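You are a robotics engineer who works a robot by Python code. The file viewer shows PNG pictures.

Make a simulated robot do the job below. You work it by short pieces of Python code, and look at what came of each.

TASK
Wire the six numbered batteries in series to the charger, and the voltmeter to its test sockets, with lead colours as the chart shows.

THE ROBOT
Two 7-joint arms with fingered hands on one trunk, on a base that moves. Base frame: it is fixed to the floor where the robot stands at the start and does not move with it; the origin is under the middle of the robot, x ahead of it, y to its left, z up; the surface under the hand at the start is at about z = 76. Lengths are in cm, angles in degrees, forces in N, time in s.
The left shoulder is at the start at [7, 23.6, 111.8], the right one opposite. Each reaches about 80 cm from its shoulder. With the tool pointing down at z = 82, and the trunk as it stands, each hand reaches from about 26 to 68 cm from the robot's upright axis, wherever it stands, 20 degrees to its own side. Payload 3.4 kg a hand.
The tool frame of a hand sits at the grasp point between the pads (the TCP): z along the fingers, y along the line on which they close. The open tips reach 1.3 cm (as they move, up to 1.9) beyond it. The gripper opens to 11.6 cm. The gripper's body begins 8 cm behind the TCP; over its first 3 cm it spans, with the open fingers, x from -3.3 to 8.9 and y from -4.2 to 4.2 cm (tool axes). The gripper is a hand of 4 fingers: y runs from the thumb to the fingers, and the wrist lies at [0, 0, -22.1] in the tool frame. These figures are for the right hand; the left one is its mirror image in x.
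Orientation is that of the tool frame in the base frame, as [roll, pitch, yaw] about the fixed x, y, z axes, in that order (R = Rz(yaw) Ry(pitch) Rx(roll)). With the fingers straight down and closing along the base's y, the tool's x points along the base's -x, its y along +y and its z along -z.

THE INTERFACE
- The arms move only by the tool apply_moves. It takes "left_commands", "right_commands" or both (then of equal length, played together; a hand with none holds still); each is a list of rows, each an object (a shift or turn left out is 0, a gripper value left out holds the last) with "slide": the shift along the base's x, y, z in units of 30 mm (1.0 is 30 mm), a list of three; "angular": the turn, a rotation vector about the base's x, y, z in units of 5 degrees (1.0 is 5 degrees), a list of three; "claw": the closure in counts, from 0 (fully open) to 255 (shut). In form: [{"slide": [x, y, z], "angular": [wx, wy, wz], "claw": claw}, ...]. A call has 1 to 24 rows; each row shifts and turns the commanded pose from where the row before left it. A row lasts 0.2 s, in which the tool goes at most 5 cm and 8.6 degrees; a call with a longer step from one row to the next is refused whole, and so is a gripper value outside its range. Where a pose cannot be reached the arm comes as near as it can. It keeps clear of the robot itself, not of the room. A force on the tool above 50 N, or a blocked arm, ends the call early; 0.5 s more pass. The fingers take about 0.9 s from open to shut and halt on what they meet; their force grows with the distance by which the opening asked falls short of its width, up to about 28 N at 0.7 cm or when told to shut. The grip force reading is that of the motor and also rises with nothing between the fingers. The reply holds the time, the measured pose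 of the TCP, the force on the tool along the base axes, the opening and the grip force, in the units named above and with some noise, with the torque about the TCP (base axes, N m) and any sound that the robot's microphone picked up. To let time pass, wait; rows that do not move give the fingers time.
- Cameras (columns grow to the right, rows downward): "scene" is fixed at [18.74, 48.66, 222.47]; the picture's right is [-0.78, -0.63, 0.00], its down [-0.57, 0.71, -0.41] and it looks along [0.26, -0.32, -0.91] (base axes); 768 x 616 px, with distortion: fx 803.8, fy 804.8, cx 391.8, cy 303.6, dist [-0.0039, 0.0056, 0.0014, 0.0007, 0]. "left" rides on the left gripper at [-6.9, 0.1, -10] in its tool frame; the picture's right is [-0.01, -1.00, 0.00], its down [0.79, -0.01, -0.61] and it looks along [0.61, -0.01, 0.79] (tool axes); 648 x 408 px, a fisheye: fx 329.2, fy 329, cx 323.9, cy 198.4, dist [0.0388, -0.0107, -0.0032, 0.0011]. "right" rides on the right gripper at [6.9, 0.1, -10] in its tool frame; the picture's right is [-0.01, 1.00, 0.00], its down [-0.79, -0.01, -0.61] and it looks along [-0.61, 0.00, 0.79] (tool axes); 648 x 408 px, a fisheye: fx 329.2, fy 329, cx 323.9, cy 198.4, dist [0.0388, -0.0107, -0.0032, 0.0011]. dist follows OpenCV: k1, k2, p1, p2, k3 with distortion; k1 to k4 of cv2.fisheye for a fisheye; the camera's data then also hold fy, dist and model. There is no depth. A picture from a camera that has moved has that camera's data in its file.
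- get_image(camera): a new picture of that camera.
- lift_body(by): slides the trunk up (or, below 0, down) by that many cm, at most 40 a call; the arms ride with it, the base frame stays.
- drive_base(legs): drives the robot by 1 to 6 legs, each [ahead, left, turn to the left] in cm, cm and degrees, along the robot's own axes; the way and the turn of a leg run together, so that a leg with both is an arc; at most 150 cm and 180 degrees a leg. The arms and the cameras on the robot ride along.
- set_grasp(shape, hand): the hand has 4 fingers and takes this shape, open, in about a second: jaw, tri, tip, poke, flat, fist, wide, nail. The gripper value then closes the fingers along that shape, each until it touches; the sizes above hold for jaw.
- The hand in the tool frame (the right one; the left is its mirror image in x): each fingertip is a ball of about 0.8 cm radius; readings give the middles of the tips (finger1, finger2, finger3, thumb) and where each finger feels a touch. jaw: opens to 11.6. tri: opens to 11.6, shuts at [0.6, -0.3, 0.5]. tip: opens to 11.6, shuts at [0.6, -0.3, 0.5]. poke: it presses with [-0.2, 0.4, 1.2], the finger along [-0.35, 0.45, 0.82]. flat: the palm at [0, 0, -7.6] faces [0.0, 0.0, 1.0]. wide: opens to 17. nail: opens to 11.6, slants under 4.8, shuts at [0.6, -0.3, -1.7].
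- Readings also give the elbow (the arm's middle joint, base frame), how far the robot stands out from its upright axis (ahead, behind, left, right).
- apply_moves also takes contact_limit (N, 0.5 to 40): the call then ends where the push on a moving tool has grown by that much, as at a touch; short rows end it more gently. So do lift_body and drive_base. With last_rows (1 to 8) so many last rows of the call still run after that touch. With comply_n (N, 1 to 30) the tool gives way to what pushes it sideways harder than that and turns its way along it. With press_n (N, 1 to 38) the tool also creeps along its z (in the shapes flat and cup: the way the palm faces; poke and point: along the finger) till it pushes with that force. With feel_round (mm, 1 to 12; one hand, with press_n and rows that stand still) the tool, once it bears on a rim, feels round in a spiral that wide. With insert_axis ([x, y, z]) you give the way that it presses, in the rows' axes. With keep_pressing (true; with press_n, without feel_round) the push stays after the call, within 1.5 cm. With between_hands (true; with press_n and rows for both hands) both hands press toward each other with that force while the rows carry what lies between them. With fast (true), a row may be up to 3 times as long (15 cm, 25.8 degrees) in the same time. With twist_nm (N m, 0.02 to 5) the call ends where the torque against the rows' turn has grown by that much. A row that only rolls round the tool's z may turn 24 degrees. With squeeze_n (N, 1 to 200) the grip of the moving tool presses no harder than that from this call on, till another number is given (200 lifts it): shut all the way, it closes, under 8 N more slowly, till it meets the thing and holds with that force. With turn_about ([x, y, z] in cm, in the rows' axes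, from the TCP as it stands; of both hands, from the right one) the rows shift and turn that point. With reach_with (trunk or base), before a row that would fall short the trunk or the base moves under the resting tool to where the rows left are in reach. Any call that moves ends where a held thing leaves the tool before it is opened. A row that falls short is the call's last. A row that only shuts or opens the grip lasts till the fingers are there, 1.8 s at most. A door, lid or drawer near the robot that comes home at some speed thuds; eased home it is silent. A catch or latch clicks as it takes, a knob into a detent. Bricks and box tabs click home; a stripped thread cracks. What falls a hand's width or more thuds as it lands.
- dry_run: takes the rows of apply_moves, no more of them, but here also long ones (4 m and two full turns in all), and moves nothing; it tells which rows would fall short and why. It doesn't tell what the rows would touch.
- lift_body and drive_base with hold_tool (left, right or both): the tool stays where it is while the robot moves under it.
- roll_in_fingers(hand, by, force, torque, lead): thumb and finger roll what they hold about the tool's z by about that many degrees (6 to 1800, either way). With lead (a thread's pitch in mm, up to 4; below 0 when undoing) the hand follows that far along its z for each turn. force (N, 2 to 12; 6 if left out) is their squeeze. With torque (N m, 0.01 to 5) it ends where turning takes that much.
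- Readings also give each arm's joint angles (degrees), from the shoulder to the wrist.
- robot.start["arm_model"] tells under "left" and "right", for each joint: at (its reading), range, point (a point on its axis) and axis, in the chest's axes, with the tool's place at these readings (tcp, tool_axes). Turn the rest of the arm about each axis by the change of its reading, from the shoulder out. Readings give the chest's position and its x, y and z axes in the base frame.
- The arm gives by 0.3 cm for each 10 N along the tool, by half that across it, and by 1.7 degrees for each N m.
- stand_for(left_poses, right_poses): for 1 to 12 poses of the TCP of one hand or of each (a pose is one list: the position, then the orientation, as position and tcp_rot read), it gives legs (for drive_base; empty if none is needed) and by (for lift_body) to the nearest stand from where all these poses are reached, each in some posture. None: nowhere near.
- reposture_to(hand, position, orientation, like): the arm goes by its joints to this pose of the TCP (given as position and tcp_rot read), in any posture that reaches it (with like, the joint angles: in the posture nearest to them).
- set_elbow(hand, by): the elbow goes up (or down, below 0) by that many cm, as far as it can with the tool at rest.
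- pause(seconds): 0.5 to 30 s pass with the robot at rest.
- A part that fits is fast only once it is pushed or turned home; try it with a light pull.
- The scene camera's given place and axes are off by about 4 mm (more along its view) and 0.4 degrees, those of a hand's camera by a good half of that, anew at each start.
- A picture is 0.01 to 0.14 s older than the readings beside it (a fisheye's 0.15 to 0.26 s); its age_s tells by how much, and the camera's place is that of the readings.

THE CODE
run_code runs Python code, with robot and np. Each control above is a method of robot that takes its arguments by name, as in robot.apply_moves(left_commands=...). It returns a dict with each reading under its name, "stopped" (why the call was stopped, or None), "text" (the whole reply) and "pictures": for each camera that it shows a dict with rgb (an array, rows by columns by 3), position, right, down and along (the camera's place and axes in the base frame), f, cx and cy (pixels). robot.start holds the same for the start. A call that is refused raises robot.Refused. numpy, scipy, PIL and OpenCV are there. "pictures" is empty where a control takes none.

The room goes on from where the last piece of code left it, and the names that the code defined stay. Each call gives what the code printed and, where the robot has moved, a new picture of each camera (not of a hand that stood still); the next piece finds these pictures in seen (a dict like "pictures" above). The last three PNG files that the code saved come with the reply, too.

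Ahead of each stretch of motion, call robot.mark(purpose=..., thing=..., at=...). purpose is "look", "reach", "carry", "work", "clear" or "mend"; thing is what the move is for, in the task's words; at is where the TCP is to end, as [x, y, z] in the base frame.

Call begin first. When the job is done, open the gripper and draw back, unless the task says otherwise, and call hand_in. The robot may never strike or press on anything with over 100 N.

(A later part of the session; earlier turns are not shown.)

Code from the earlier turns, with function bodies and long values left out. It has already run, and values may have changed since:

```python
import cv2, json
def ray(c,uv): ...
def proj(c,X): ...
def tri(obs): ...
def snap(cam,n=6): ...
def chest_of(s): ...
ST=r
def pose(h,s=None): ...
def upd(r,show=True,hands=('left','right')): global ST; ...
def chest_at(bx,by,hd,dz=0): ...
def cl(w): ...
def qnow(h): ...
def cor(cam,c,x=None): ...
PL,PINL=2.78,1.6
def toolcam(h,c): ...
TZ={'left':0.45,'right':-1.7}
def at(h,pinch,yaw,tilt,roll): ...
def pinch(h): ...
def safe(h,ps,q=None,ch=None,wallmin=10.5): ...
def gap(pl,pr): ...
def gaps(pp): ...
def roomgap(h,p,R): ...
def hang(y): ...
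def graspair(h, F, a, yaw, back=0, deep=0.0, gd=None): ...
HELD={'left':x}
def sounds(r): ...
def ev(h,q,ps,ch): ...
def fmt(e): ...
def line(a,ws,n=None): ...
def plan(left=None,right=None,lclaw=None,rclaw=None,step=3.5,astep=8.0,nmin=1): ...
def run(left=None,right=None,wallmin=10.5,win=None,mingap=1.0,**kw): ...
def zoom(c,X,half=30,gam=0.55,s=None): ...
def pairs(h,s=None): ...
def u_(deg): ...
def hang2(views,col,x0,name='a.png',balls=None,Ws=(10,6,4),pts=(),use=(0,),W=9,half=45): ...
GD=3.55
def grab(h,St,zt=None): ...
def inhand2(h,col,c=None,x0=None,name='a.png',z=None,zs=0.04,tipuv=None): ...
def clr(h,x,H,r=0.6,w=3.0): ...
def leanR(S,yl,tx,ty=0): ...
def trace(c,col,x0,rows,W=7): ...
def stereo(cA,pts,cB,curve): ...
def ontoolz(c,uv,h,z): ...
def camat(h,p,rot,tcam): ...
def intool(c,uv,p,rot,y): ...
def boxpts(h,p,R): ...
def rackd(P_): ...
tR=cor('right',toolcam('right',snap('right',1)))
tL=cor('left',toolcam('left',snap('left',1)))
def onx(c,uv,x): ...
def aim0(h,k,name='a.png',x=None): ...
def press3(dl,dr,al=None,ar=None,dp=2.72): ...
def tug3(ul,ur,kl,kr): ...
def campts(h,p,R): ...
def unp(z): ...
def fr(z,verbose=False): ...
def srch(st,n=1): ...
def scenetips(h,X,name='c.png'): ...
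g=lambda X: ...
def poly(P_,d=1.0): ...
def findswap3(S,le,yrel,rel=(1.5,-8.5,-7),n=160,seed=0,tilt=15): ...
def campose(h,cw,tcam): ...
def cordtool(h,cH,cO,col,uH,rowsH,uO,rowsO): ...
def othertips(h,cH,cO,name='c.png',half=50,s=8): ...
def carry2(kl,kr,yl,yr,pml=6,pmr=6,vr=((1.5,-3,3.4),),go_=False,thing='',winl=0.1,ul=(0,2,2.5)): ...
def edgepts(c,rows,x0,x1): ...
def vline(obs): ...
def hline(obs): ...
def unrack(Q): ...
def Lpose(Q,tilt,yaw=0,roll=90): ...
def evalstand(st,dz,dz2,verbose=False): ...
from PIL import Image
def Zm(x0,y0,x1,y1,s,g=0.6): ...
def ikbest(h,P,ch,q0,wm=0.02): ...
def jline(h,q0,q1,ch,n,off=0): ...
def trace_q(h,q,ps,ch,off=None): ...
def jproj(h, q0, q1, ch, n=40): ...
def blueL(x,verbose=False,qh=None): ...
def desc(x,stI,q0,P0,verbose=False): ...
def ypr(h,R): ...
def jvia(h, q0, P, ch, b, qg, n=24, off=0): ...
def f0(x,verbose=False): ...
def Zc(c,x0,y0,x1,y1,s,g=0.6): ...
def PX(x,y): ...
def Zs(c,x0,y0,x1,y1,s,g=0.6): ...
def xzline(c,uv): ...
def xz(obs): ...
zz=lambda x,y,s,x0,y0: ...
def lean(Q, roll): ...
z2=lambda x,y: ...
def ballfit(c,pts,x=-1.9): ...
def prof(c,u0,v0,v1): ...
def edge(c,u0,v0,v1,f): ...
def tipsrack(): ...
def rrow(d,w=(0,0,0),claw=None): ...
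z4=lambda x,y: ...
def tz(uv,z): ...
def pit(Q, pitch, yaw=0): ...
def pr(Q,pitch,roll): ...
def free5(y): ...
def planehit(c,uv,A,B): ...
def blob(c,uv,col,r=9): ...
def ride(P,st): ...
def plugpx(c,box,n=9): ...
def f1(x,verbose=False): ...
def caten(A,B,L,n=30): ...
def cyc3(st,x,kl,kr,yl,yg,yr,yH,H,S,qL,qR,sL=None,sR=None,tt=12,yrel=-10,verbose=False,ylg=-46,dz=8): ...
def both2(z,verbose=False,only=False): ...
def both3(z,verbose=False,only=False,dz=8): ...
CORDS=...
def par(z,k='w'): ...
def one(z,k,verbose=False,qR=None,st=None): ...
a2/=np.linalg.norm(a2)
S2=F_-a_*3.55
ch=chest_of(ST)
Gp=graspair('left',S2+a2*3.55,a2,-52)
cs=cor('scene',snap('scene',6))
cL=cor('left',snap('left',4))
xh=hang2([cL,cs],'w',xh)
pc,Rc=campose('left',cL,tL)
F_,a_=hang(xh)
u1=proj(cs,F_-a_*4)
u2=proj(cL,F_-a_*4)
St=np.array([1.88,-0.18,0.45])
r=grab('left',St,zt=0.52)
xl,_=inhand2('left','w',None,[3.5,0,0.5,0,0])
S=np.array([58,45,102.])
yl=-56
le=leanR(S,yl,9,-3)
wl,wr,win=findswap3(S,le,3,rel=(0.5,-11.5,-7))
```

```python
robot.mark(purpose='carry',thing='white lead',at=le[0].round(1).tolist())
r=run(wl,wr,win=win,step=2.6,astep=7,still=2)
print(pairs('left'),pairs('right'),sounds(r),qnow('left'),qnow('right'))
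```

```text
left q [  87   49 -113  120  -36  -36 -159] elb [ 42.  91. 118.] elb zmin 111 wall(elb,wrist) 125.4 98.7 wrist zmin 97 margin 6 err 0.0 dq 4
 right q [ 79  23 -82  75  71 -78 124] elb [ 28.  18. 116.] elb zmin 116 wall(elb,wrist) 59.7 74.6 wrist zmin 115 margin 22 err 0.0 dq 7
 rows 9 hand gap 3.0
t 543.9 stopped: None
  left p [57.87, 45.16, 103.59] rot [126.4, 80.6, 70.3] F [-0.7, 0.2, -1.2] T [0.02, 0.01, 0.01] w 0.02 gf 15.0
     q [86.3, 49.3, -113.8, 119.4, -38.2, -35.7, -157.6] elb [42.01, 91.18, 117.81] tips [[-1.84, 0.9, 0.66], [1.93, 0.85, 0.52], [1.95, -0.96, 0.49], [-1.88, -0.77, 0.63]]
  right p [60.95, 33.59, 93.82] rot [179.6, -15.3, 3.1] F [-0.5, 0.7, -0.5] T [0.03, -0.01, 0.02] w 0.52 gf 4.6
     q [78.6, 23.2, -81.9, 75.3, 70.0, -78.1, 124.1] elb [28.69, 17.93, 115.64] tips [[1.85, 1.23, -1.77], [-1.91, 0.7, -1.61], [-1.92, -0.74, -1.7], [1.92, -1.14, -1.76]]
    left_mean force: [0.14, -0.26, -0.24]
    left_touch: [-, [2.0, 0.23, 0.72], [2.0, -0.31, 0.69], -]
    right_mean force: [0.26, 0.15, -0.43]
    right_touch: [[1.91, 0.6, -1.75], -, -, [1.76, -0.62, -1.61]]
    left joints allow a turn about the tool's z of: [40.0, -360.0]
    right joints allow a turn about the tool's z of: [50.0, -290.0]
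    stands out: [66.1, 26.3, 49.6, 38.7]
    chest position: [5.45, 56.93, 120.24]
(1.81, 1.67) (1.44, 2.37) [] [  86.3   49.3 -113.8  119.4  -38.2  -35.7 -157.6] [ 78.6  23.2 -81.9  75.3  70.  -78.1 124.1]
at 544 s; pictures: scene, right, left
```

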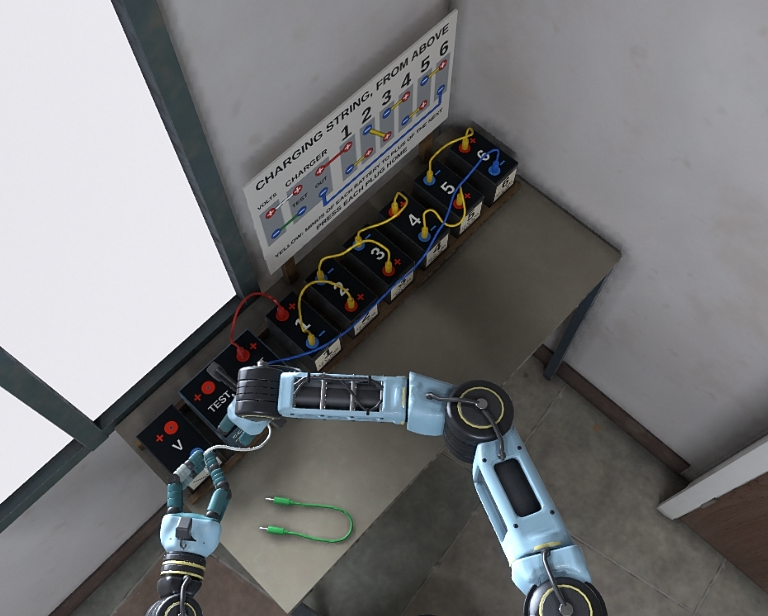

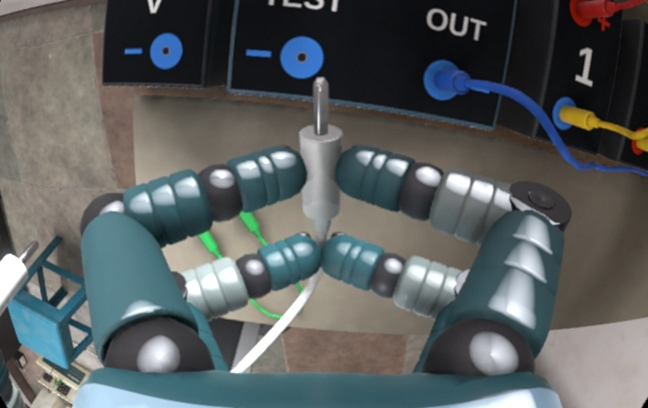

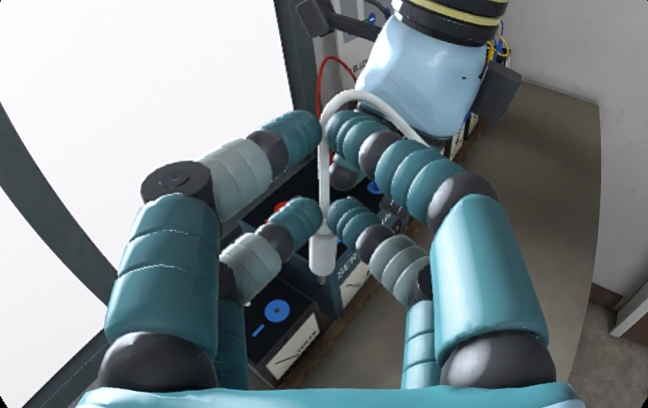

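```python
yrel=3; yg=43; G=S+[0.3,-4,-10.5]
TZ['right']=-1.72
Wr=[at('right',S+[-1.5,-14,-7],yrel,28,180),at('right',G-u_(yg)*6+[1,-6,2],(yrel+yg)/2,62,180),at('right',G-u_(yg)*6,yg,90,180)]
out,pp,n=plan(None,Wr,step=3,astep=8)
print(n); safe('right',pp['right']); print(gaps(pp).round(1))
print(fmt(ev('right',qnow('right'),pp['right'],chest_of() if False else chest_at(5.29,56.98,-15.4,8))))
print([round(clr('right',x,CORDS,0.5,w=3),1) for x in pp['right']])
print([np.round(roomgap('right',*x),1) for x in pp['right']] if False else '')
```

```text
11
 right q [ 32  48 -63  95   8  22 131] elb [ 12.  11. 104.] elb zmin 104 wall(elb,wrist) 49.1 66.4 wrist zmin 94 margin 32 err 0.0 dq 13
[3.8 4.6 5.1 5.2 5.6 6.2 7.  7.5 7.  6.8 6.8 7. ]
q [ 34  48 -66  94  11  22 129] elb [ 13.  11. 104.] zmin 104 wall 49.0 margin 33 err 0.0 dq 13
[3.9, 4.6, 5.3, 5.7, 6.1, 6.5, 6.8, 7.1, 7.3, 7.5, 7.8, 8.0]
at 544 s; pictures: none, as the robot has not moved
```

```python
print([round(roomgap('right',*x),1) for x in pp['right']])
robot.mark(purpose='reach',thing='white lead, plug 1 (regrip for pressing in)',at=Wr[-1][0].round(1).tolist())
r=upd(robot.apply_moves(right_commands=[{'claw':cl(3.0)}]),False); print(sounds(r))
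r=run(None,Wr,step=3,astep=8,still=2)
print(pairs('left'),sounds(r))
```

```text
[8.9, 9.6, 10.0, 9.9, 9.8, 9.7, 9.6, 9.5, 9.0, 8.4, 7.9, 7.3]
[]
 right q [ 32  48 -63  95   8  22 131] elb [ 12.  11. 104.] elb zmin 104 wall(elb,wrist) 49.2 66.4 wrist zmin 94 margin 32 err 0.0 dq 13
 rows 11 hand gap 3.8
t 547.7 stopped: None
  right p [54.85, 37.92, 93.47] rot [158.8, -89.9, 64.3] F [-0.7, -0.5, 0.1] T [-0.01, 0.02, 0.02] w 3.01 gf 0.0
     q [34.7, 49.0, -67.4, 94.6, 15.0, 22.6, 126.1] elb [12.54, 10.91, 104.75] tips [[1.9, 2.34, -1.67], [-1.92, 2.26, -1.61], [-1.85, -2.29, -1.79], [1.88, -2.36, -1.69]]
    left_mean force: [0.38, -0.05, -0.15]
    left_touch: [-, [1.98, 0.31, 0.69], [2.03, -0.27, 0.72], -]
    right_mean force: [0.07, 0.07, 0.72]
    right joints allow a turn about the tool's z of: [70.0, -360.0]
    stands out: [56.7, 26.3, 49.6, 49.9]
    chest position: [5.24, 57.1, 120.46]
(1.81, 1.67) []
at 548 s; pictures: scene, right
```

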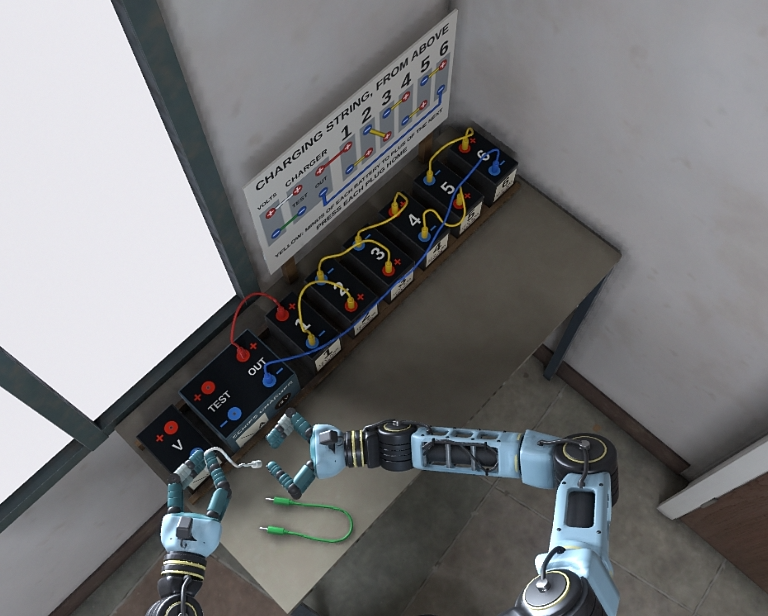

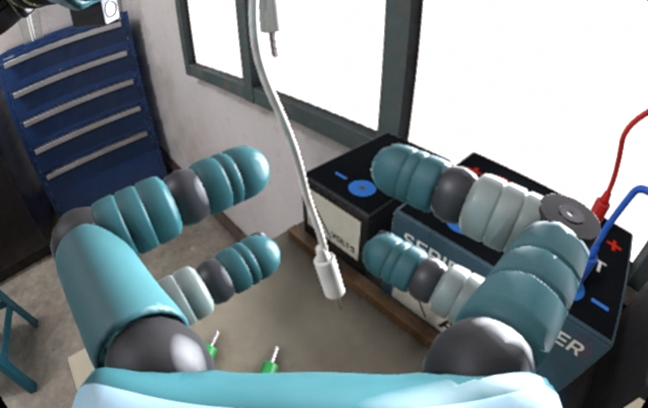

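```python
import time
time.sleep(2.5)
cR=cor('right',snap('right',6)); cs=cor('scene',snap('scene',6)); cL=cor('left',snap('left',6))
Image.fromarray(np.hstack([cv2.resize(cR['rgb'][130:340,250:400],None,fx=4,fy=4,interpolation=cv2.INTER_CUBIC),cv2.resize(cs['rgb'][420:504,200:300],None,fx=10,fy=10,interpolation=cv2.INTER_CUBIC)])).save('a.png')
Image.fromarray(cL['rgb']).save('b.png')
```

```text
at 548 s; pictures: a.png, b.png
```

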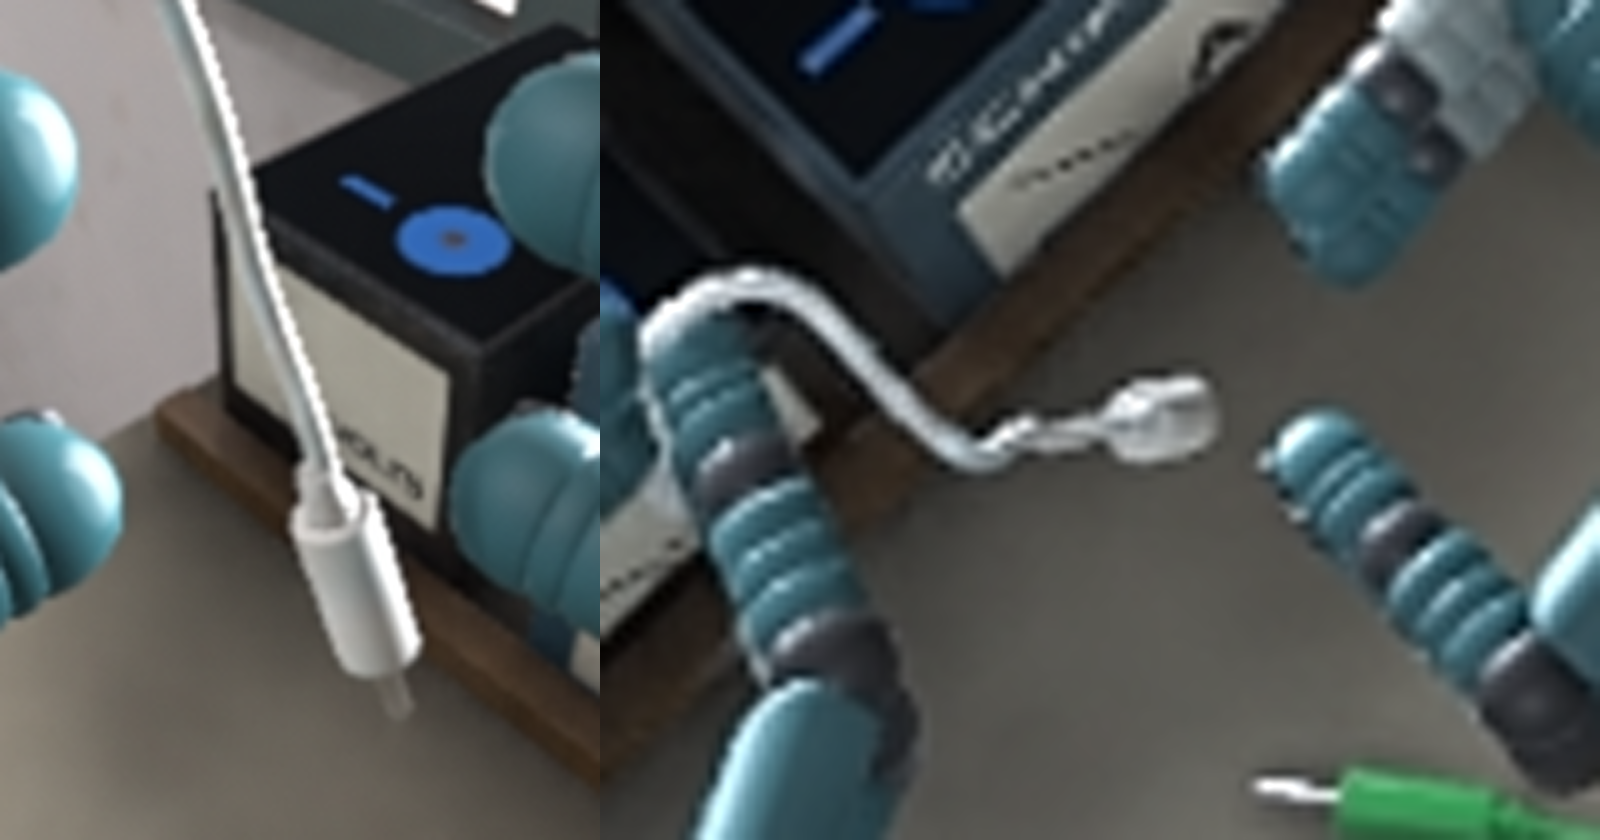

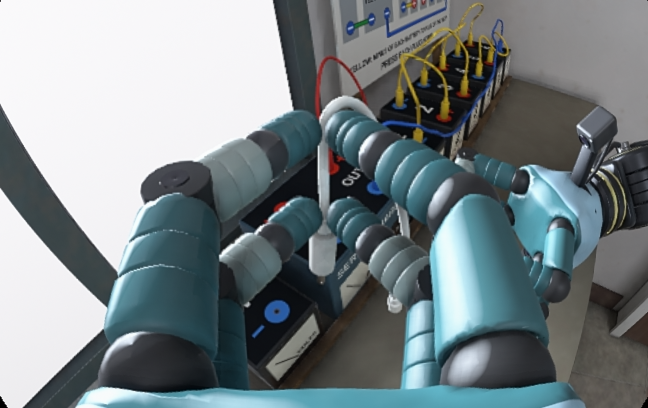

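```python
uvR=np.array([250+380/4,130+650/4]); uvS=np.array([200+(1180-600)/10,420+412/10])
Fp,e=tri([(cR,uvR),(cs,uvS)]); print(Fp,e)
Sl,e=tri([(cR,np.array([250+320/4,130+470/4])),(cs,np.array([200+(1110-600)/10,420+428/10]))]); print(Sl,e)
a=(Fp-Sl)/np.linalg.norm(Fp-Sl); print(a)
xh=hang2([cR,cs],'w',np.r_[Fp,np.degrees(np.arctan(a[0]/-a[2])),np.degrees(np.arctan(a[1]/-a[2]))],'a.png')
print(proj(cL,hang(xh)[0]))
```

```text
[57.29 38.51 83.8 ] [0.034059201674334454, 0.03405920167436068]
[57.14 39.69 87.1 ] [0.004718549421312094, 0.004718549421341763]
[ 0.04 -0.34 -0.94]
hanging face [56.56 38.04 84.99] lean [  0.1 -22.1] sleeve [56.56 39.38 88.27] n [34, 29] rms 0.62 ['rear 1.6 q 0.31 pin [3.  0.5] q 1.2']
[404.39 298.45]
at 548 s; pictures: a.png
```

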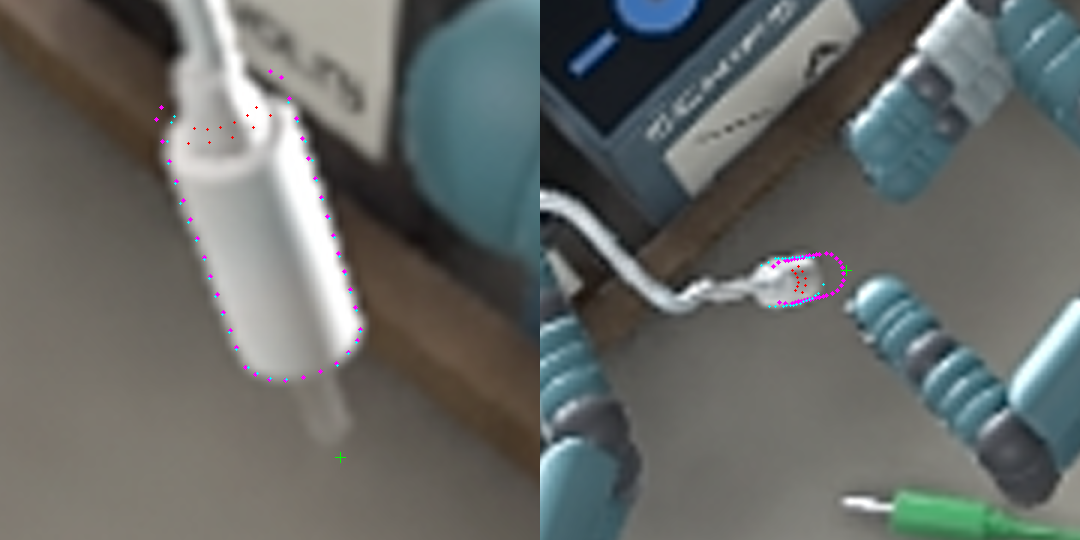

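```python
def show3(F,a,cams,name='a.png',half=(22,40,22),s=None):
    ims=[]
    for c,hf in zip(cams,half):
        s_=int(560/(2*hf)); im,_,fw=zoom(c,F-a*1.5,half=hf,gam=1.0,s=s_)
        for t,col_ in ((PINL,(0,255,0)),(0,(255,0,255)),(-2.75,(255,0,0)),(-3.55,(0,255,255))):
            cv2.drawMarker(im,tuple(int(round(v)) for v in fw(proj(c,F+a*t))),col_,0,10,1)
        ims.append(cv2.resize(im,(540,540)))
    Image.fromarray(np.hstack(ims)).save(name)
show3(Fp,a,[cL,cR,cs])
```

```text
at 548 s; pictures: a.png
```

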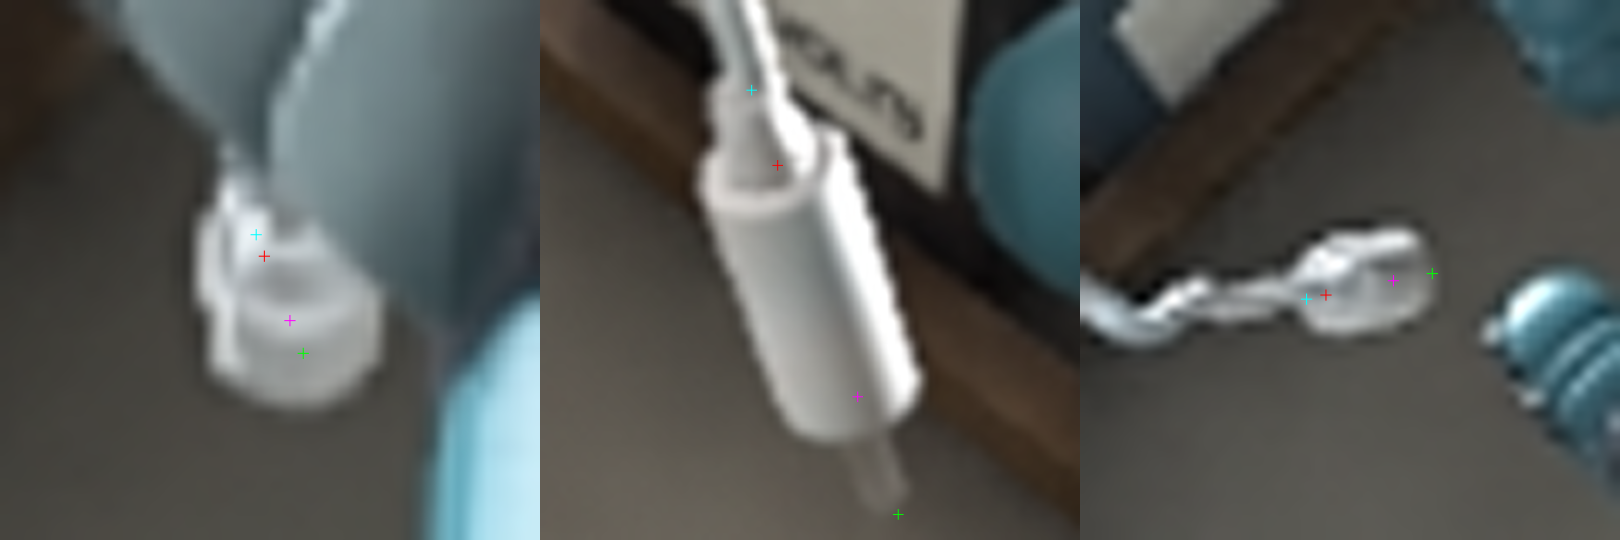

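```python
F=np.array([57.25,38.48,83.88]); a=np.array([0.03,-0.34,-0.94]); a/=np.linalg.norm(a)
ch=chest_at(5.29,56.98,-15.4,8)
for yg in (43,36,30):
    Wr=[graspair('right',F,a,yg,back=3.0),graspair('right',F,a,yg,back=0.0)]
    out,pp,n=plan(None,Wr,step=1.6,astep=5)
    print(yg,n,GD,Wr[-1][0].round(1),ypr('right',Wr[-1][1]) if False else ''); safe('right',pp['right']); print(gaps(pp).round(1),[round(roomgap('right',*x),1) for x in pp['right']])
    L_=np.array([F+a*t for t in np.linspace(-9,1.6,30)])
    print([clr('right',x,L_,0.4,w=2.2) for x in pp['right']],[clr('right',x,CORDS,0.5,w=2.2) for x in pp['right']])
```

```text
43 6 3.55 [58.4 41.4 88.7] 
 right q [ 41  40 -73  89   6   7 119] elb [ 16.  14. 104.] elb zmin 104 wall(elb,wrist) 52.6 66.4 wrist zmin 93 margin 48 err 0.0 dq 4
[7.2 7.5 8.  8.7 8.3 7.3 6.4] [7.6, 7.2, 6.8, 6.4, 6.0, 5.0, 3.9]
[4.3, 3.8, 3.2, 2.8, 2.3, 1.2, 0.7] [8.2, 8.1, 8.0, 7.9, 7.9, 7.6, 7.4]
36 7 3.55 [58.5 41.3 88.7] 
 right q [ 28  36 -60  92   8   2 108] elb [ 14.  16. 100.] elb zmin 100 wall(elb,wrist) 52.7 66.4 wrist zmin 93 margin 46 err 0.0 dq 4
[7.2 7.4 7.7 8.2 8.5 7.6 6.7 5.9] [7.6, 7.4, 7.2, 7.1, 6.9, 6.7, 5.6, 4.6]
[4.3, 3.8, 3.4, 2.9, 2.6, 2.2, 1.1, 0.7] [8.2, 8.3, 8.4, 8.5, 8.6, 8.7, 8.2, 7.8]
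30 7 3.55 [58.6 41.1 88.8] 
 right q [ 18  31 -49  94   6  -2 100] elb [12. 18. 98.] elb zmin 98 wall(elb,wrist) 52.9 66.4 wrist zmin 92 margin 44 err 0.0 dq 6
[7.2 7.3 7.6 8.  8.3 7.4 6.4 5.5] [7.6, 7.5, 7.5, 7.5, 7.5, 7.5, 6.4, 5.1]
[4.3, 3.8, 3.3, 2.9, 2.6, 2.3, 1.2, 0.7] [8.2, 8.4, 8.7, 8.9, 9.2, 9.6, 8.9, 8.2]
at 548 s; pictures: none, as the robot has not moved
```

```python
yg=43
Wr=[graspair('right',F,a,yg,back=3.0),graspair('right',F,a,yg,back=0.0)]
robot.mark(purpose='reach',thing='white lead, plug 1',at=Wr[-1][0].round(1).tolist())
r=run(None,Wr,step=1.6,astep=5,rclaw=lambda s:cl(3.0-0.9*min(1,s*1.5)),still=2)
time.sleep(1.5)
cR=cor('right',snap('right',6)); cs=cor('scene',snap('scene',6)); cL=cor('left',snap('left',6))
show3(F,a,[cL,cR,cs],half=(40,50,22))
```

```text
right q [ 41  40 -73  89   6   7 119] elb [ 16.  14. 104.] elb zmin 104 wall(elb,wrist) 52.6 66.4 wrist zmin 93 margin 48 err 0.0 dq 4
 rows 6 hand gap 6.4
t 550.1 stopped: None
  right p [58.47, 41.45, 88.59] rot [126.9, -70.1, 94.5] F [0.2, 0.1, 0.1] T [-0.02, -0.01, 0.02] w 2.0 gf 0.0
     q [40.9, 40.0, -73.8, 88.9, 7.0, 7.7, 118.5] elb [16.45, 13.44, 103.86] tips [[1.98, 1.84, -1.66], [-1.86, 1.73, -1.65], [-1.91, -1.84, -1.64], [1.87, -1.83, -1.73]]
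    left_mean force: [-0.16, 0.06, -0.54]
    left_touch: [-, [2.08, 0.33, 0.71], [2.0, -0.3, 0.69], -]
    right_mean force: [0.28, 0.47, -0.82]
    right joints allow a turn about the tool's z of: [100.0, -350.0]
    stands out: [59.2, 26.3, 49.6, 46.3]
    chest position: [5.25, 57.11, 120.46]
at 550 s; pictures: scene, right, a.png
```

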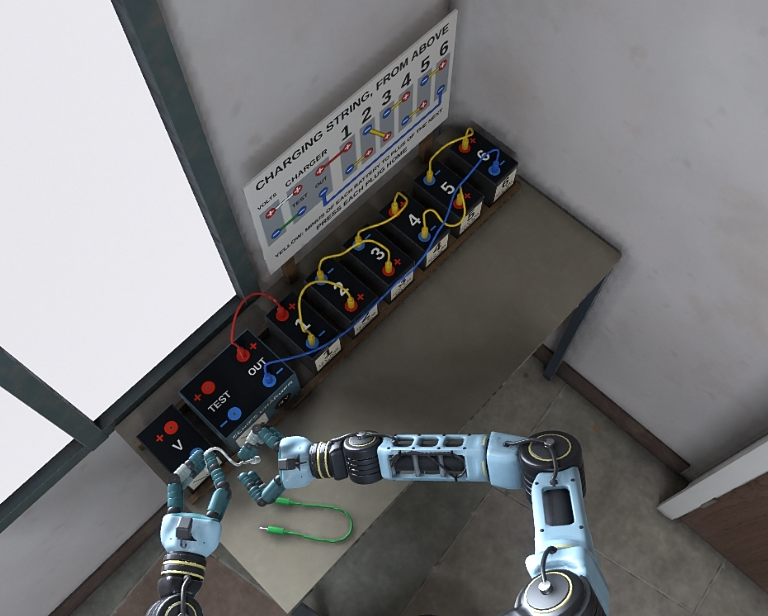

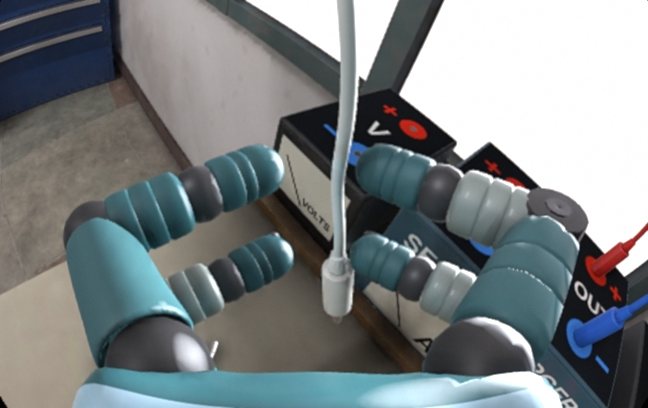

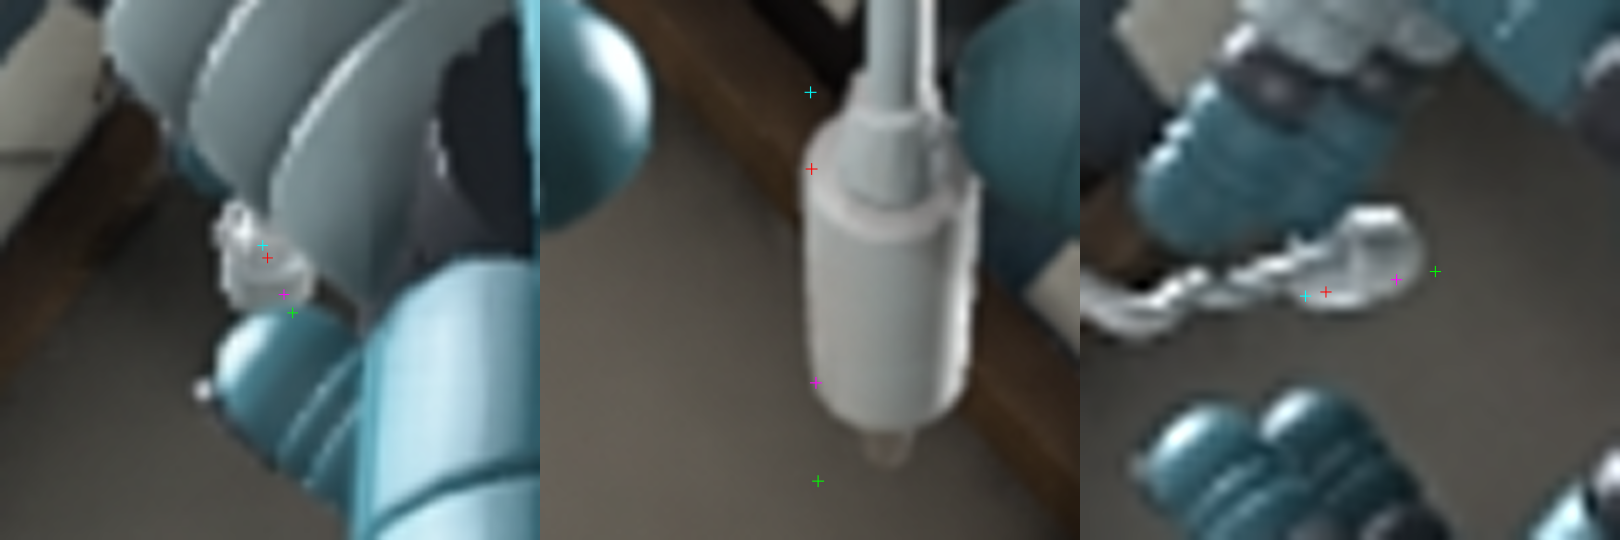

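```python
time.sleep(2.5)
ims=[]
for i in range(4):
    c=snap('right',1); ims.append(cv2.resize(c['rgb'][220:340,290:390],None,fx=3,fy=3,interpolation=cv2.INTER_CUBIC)); time.sleep(0.15)
Image.fromarray(np.hstack(ims)).save('b.png')
cR=cor('right',snap('right',6)); cs=cor('scene',snap('scene',6)); cL=cor('left',snap('left',6))
xh=hang2([cR,cs],'w',np.r_[F+[0.3,-0.3,0],2,-20],'a.png')
p_,R_=campose('right',cR,tR); F2,a2=hang(xh); print('tool sleeve',R_.T@(F2-a2*3.55-p_),'axis',R_.T@a2)
scenetips('right',F2-a2*3.55)
```

```text
hanging face [57.21 38.11 85.09] lean [  4.6 -18.4] sleeve [56.95 39.23 88.45] n [35, 33] rms 0.64 ['rear -0.4 q 0.11 pin [ 2. -3.] q 1.4']
tool sleeve [-0.86  0.64 -2.3 ] axis [-1.    0.01  0.05]
at 550 s; pictures: b.png, a.png, c.png
```

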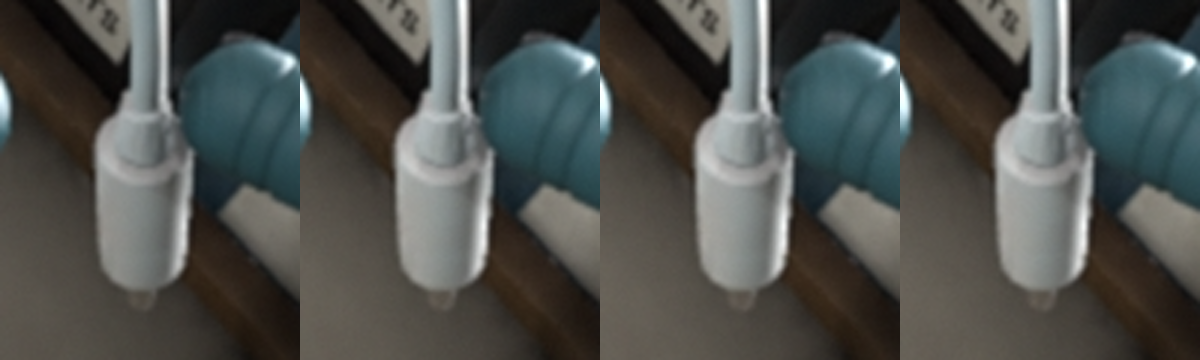

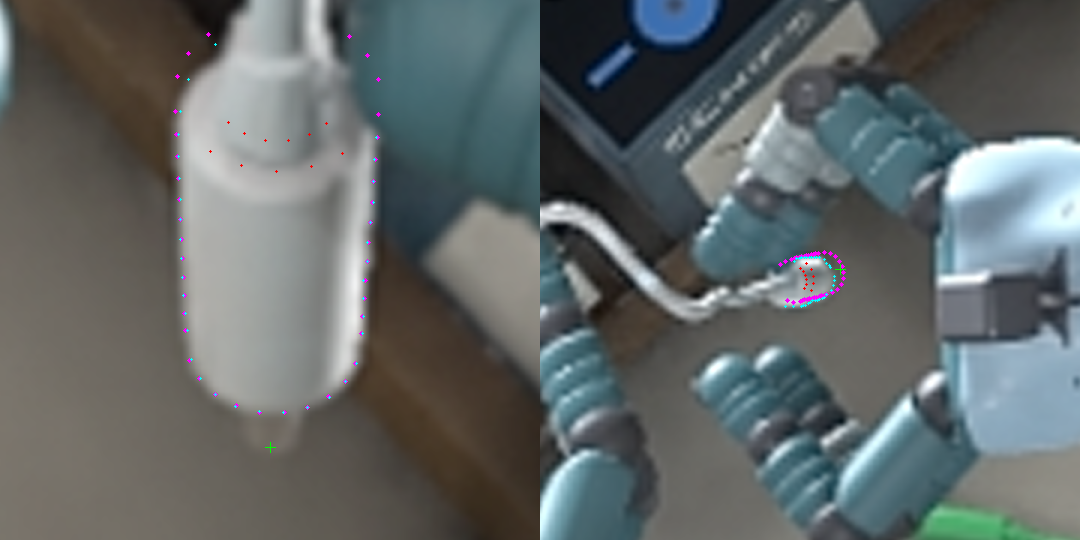

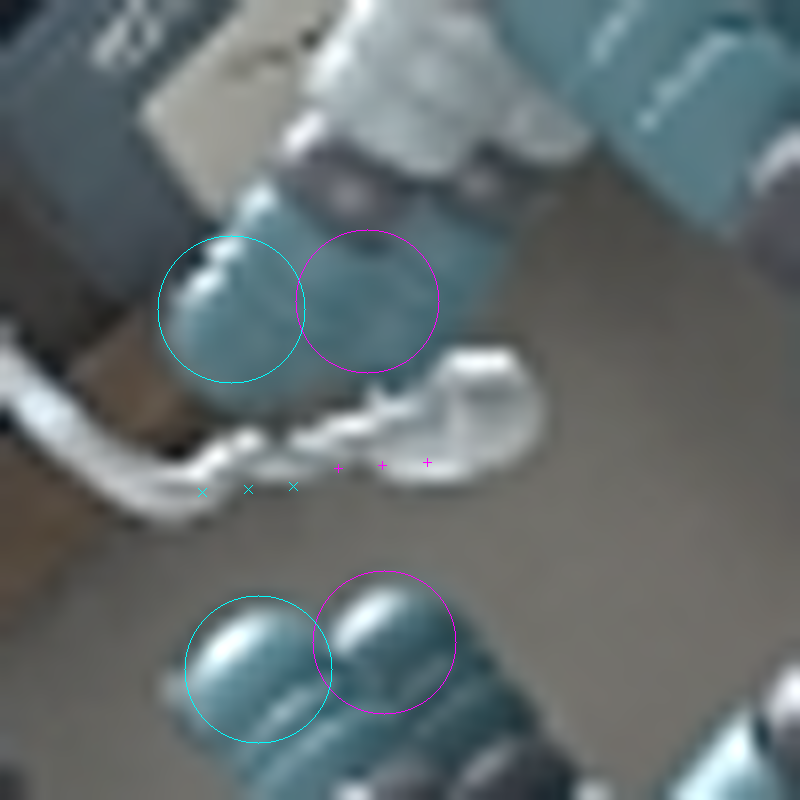

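```python
def gz(c,x0,y0,w,s,g=1.0):
    im=cv2.resize((255*(c['rgb'][y0:y0+w,x0:x0+w]/255.)**g).astype(np.uint8),None,fx=s,fy=s,interpolation=cv2.INTER_CUBIC)
    for i in range(0,w,5):
        if (x0+i)%10==0: cv2.putText(im,str(x0+i),(int((i+0.5)*s)-12,12),0,0.4,(255,255,0),1)
        if (y0+i)%10==0: cv2.putText(im,str(y0+i),(0,int((i+0.5)*s)+4),0,0.4,(255,255,0),1)
        for j in range(0,w,5): cv2.circle(im,(int((i+0.5)*s),int((j+0.5)*s)),1,(255,0,0),-1)
    return im
Image.fromarray(np.hstack([gz(cL,370,280,45,18),gz(cR,295,240,90,9)])).save('a.png')
```

```text
at 550 s; pictures: a.png
```

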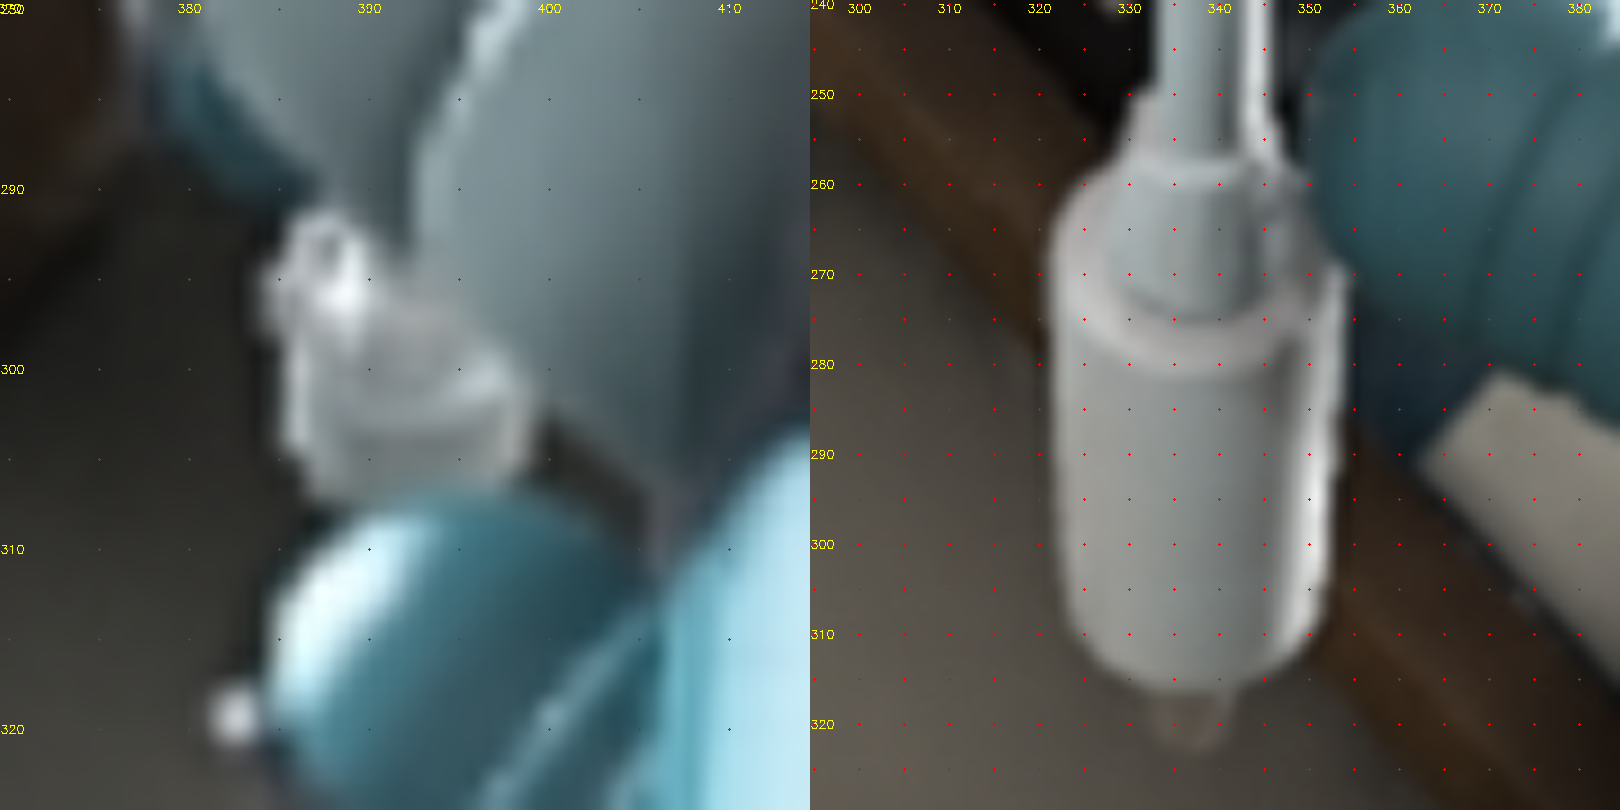

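```python
X,e=tri([(cR,np.array([337.3,268.5])),(cL,np.array([392.2,297.0]))]); print(X,e,'tool',R_.T@(X-p_))
X2,e=tri([(cR,np.array([337.3,268.5])),(cs,proj(cs,F-a*2.75)+np.array([22,-15])/12)]); print(X2,e,'tool',R_.T@(X2-p_))
othertips('right',cR,cL,'c.png',half=50,s=9)
for t in np.array(ST['right_fingertips']): print(t,proj(cL,p_+R_@t),0.8*329/np.linalg.norm(p_+R_@t-cL['position']))
tcR=cor('right',toolcam('right',snap('right',1)))
print(proj(tcR,np.array([[-1.9,0,-1.72],[-1.9-0.8,0,-1.72],[-1.9,0.5,-1.72],[-2.7,0.5,-1.72],[-2.7,0.5,-2.2],[-2.2,0.5,-2.2]])))
```

```text
[57.42 39.08 86.49] [0.16224817704336386, 0.16224817704337796] tool [-2.76  0.52 -1.64]
[56.89 39.   87.43] [0.154633452828156, 0.1546334528281659] tool [-1.9   0.49 -2.28]
[ 1.98  1.84 -1.66] [380.98 265.24] 10.882810110877518
[-1.86  1.73 -1.65] [386.62 279.52] 9.455845527045852
[-1.91 -1.84 -1.64] [398.07 320.64] 9.687692027932258
[ 1.87 -1.83 -1.73] [395.69 313.45] 11.233190359166823
[[319.48 256.28]
 [319.8  270.34]
 [333.09 256.19]
 [332.82 270.26]
 [333.08 279.98]
 [333.27 271.41]]
at 550 s; pictures: c.png
```

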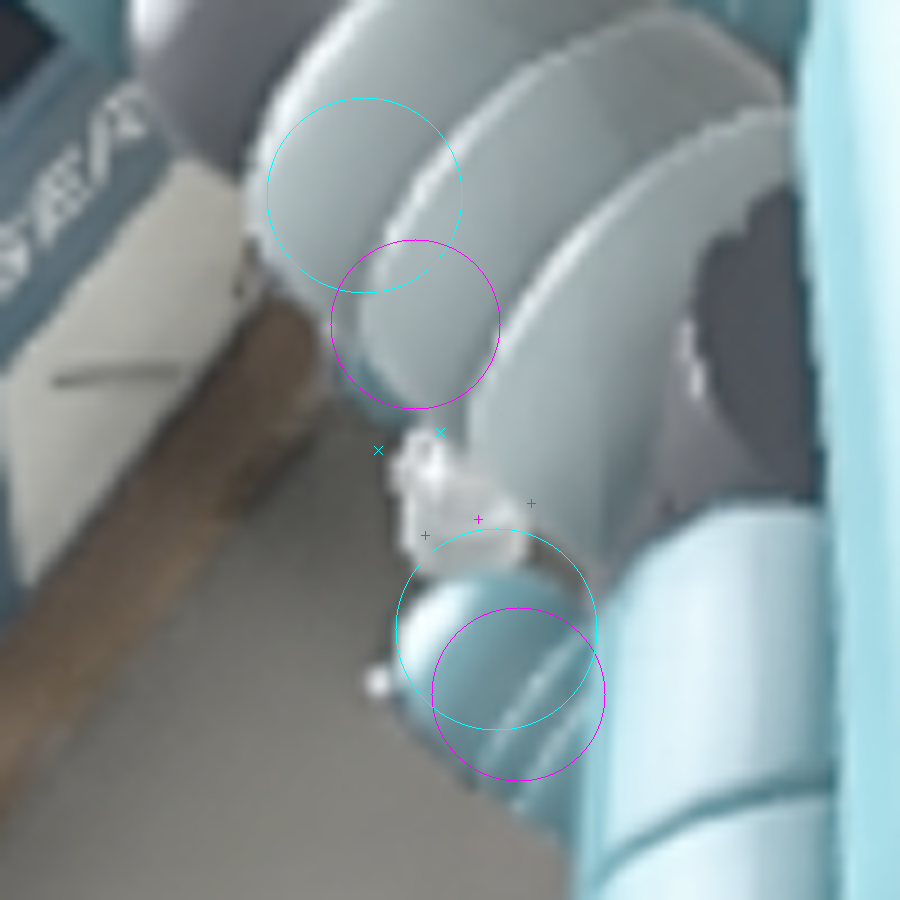

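```python
Image.fromarray(np.hstack([gz(cL,370,170,80,9),cv2.resize(cR['rgb'][0:330,260:420],None,fx=720/330,fy=720/330)])).save('a.png')
```

```text
at 550 s; pictures: a.png
```

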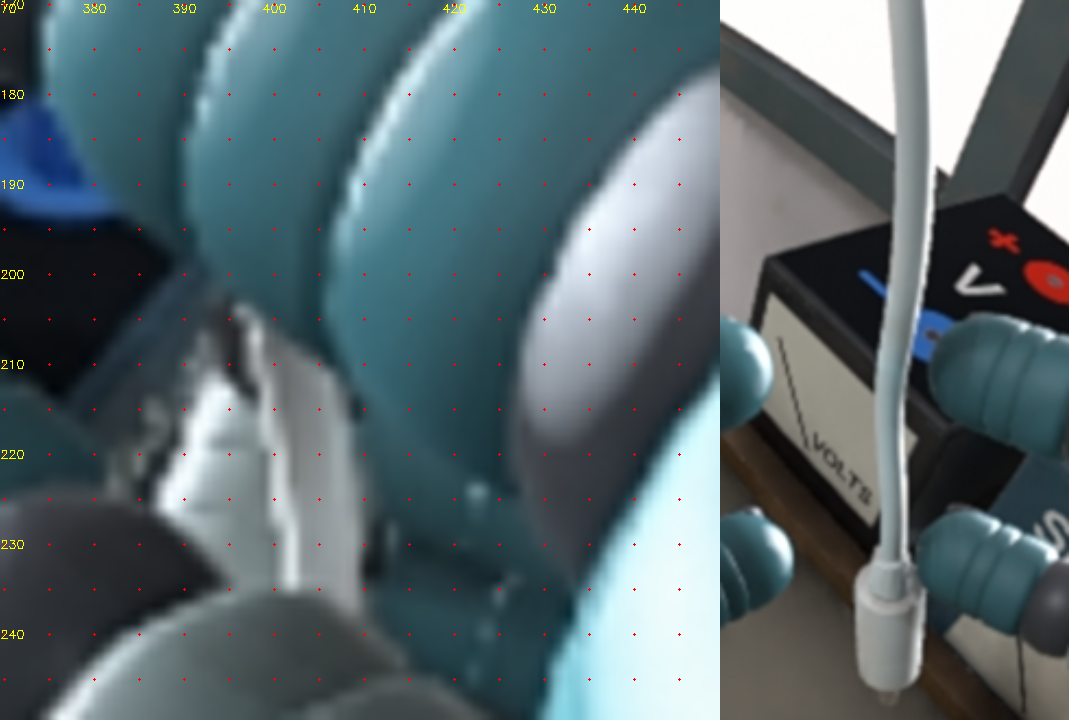

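```python
g=cR['rgb'].astype(float)
for row in (245,235,225,205,195,185,170,110,100,92):
    print(row,np.round(g[row-1:row+2,327:362].mean((0,2))).astype(int).tolist())
for uv in ([404.7,225],[403,213],[405.2,233]):
    d=R_.T@ray(cL,np.array(uv)); o=R_.T@(cL['position']-p_)
    print([ (o+d*t).round(1).tolist() for t in (14,16,18,20,22)])
```

```text
245 [15, 15, 15, 15, 13, 27, 88, 152, 168, 161, 152, 141, 129, 113, 99, 117, 170, 214, 173, 91, 50, 53, 51, 47, 52, 58, 61, 61, 62, 65, 68, 70, 72, 74, 76]
235 [125, 126, 128, 126, 113, 85, 98, 150, 167, 164, 156, 147, 136, 122, 110, 125, 174, 218, 176, 84, 28, 31, 33, 31, 29, 27, 26, 25, 23, 21, 20, 19, 19, 21, 28]
225 [89, 93, 113, 136, 141, 146, 156, 164, 165, 161, 156, 148, 139, 125, 116, 150, 212, 238, 185, 88, 23, 21, 22, 21, 21, 23, 25, 26, 25, 24, 23, 22, 21, 20, 20]
205 [143, 143, 142, 145, 153, 163, 170, 168, 164, 157, 149, 138, 123, 117, 149, 211, 249, 203, 152, 138, 116, 81, 48, 32, 31, 32, 32, 32, 32, 32, 31, 30, 29, 25, 24]
195 [141, 141, 141, 149, 164, 169, 167, 163, 159, 152, 143, 130, 114, 109, 141, 190, 218, 164, 97, 56, 38, 32, 31, 32, 33, 34, 35, 36, 38, 40, 41, 42, 45, 49, 54]
185 [140, 141, 141, 149, 165, 170, 167, 162, 157, 150, 141, 129, 116, 107, 120, 160, 186, 120, 46, 28, 33, 38, 44, 48, 52, 54, 51, 44, 36, 28, 22, 21, 26, 38, 47]
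170 [33, 32, 32, 55, 104, 150, 176, 173, 166, 159, 153, 145, 135, 124, 115, 110, 121, 148, 130, 76, 30, 15, 15, 16, 16, 16, 17, 26, 40, 50, 48, 44, 43, 46, 50]
110 [19, 20, 19, 20, 20, 20, 20, 20, 19, 18, 27, 69, 131, 175, 175, 166, 159, 154, 148, 141, 134, 128, 124, 121, 120, 135, 185, 238, 226, 159, 72, 19, 19, 22, 22]
100 [106, 104, 101, 99, 97, 94, 92, 89, 85, 79, 67, 75, 127, 167, 173, 167, 160, 155, 149, 143, 138, 130, 125, 121, 116, 117, 144, 200, 245, 229, 158, 74, 22, 19, 23]
92 [85, 83, 78, 72, 66, 62, 61, 60, 62, 61, 59, 65, 94, 136, 168, 169, 162, 156, 151, 145, 139, 132, 126, 120, 117, 116, 125, 161, 220, 245, 209, 111, 56, 64, 69]
[[12.2, -0.1, -3.4], [10.3, 0.7, -3.6], [8.5, 1.5, -3.7], [6.7, 2.3, -3.9], [4.8, 3.1, -4.0]]
[[12.4, 0.4, -3.5], [10.6, 1.3, -3.7], [8.8, 2.1, -3.8], [7.0, 3.0, -4.0], [5.2, 3.8, -4.1]]
[[12.0, -0.4, -3.4], [10.2, 0.4, -3.5], [8.3, 1.1, -3.6], [6.5, 1.9, -3.8], [4.6, 2.6, -3.9]]
at 550 s; pictures: none, as the robot has not moved
```

```python
r=grab('right',np.array([-1.88,0.54,-1.72]),zt=-1.72)
xr,_=inhand2('right','w',None,[3.5,0,-1.7,0,0]); HELD['right']=xr
```

```text
moved [ 0.35 -0.37  0.17] (1.69, 1.7) [None, [-1.89, 0.31, -1.76], [-1.98, -0.32, -1.9], None] [[1.89, 0.86, -1.68], [-1.88, 0.84, -1.69], [-1.82, -0.85, -1.79], [1.87, -0.84, -1.74]] []
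right in hand: d 3.48 y 0.08 z -1.83 yaw -1.1 pitch 1.9 tip [-6.98 -0.02 -1.66] n 28 rms 0.18 bias 1.00 rear shift 0.0 q 0.11 pin off [1.  0.5] q 1.5
at 552 s; pictures: scene, right
```

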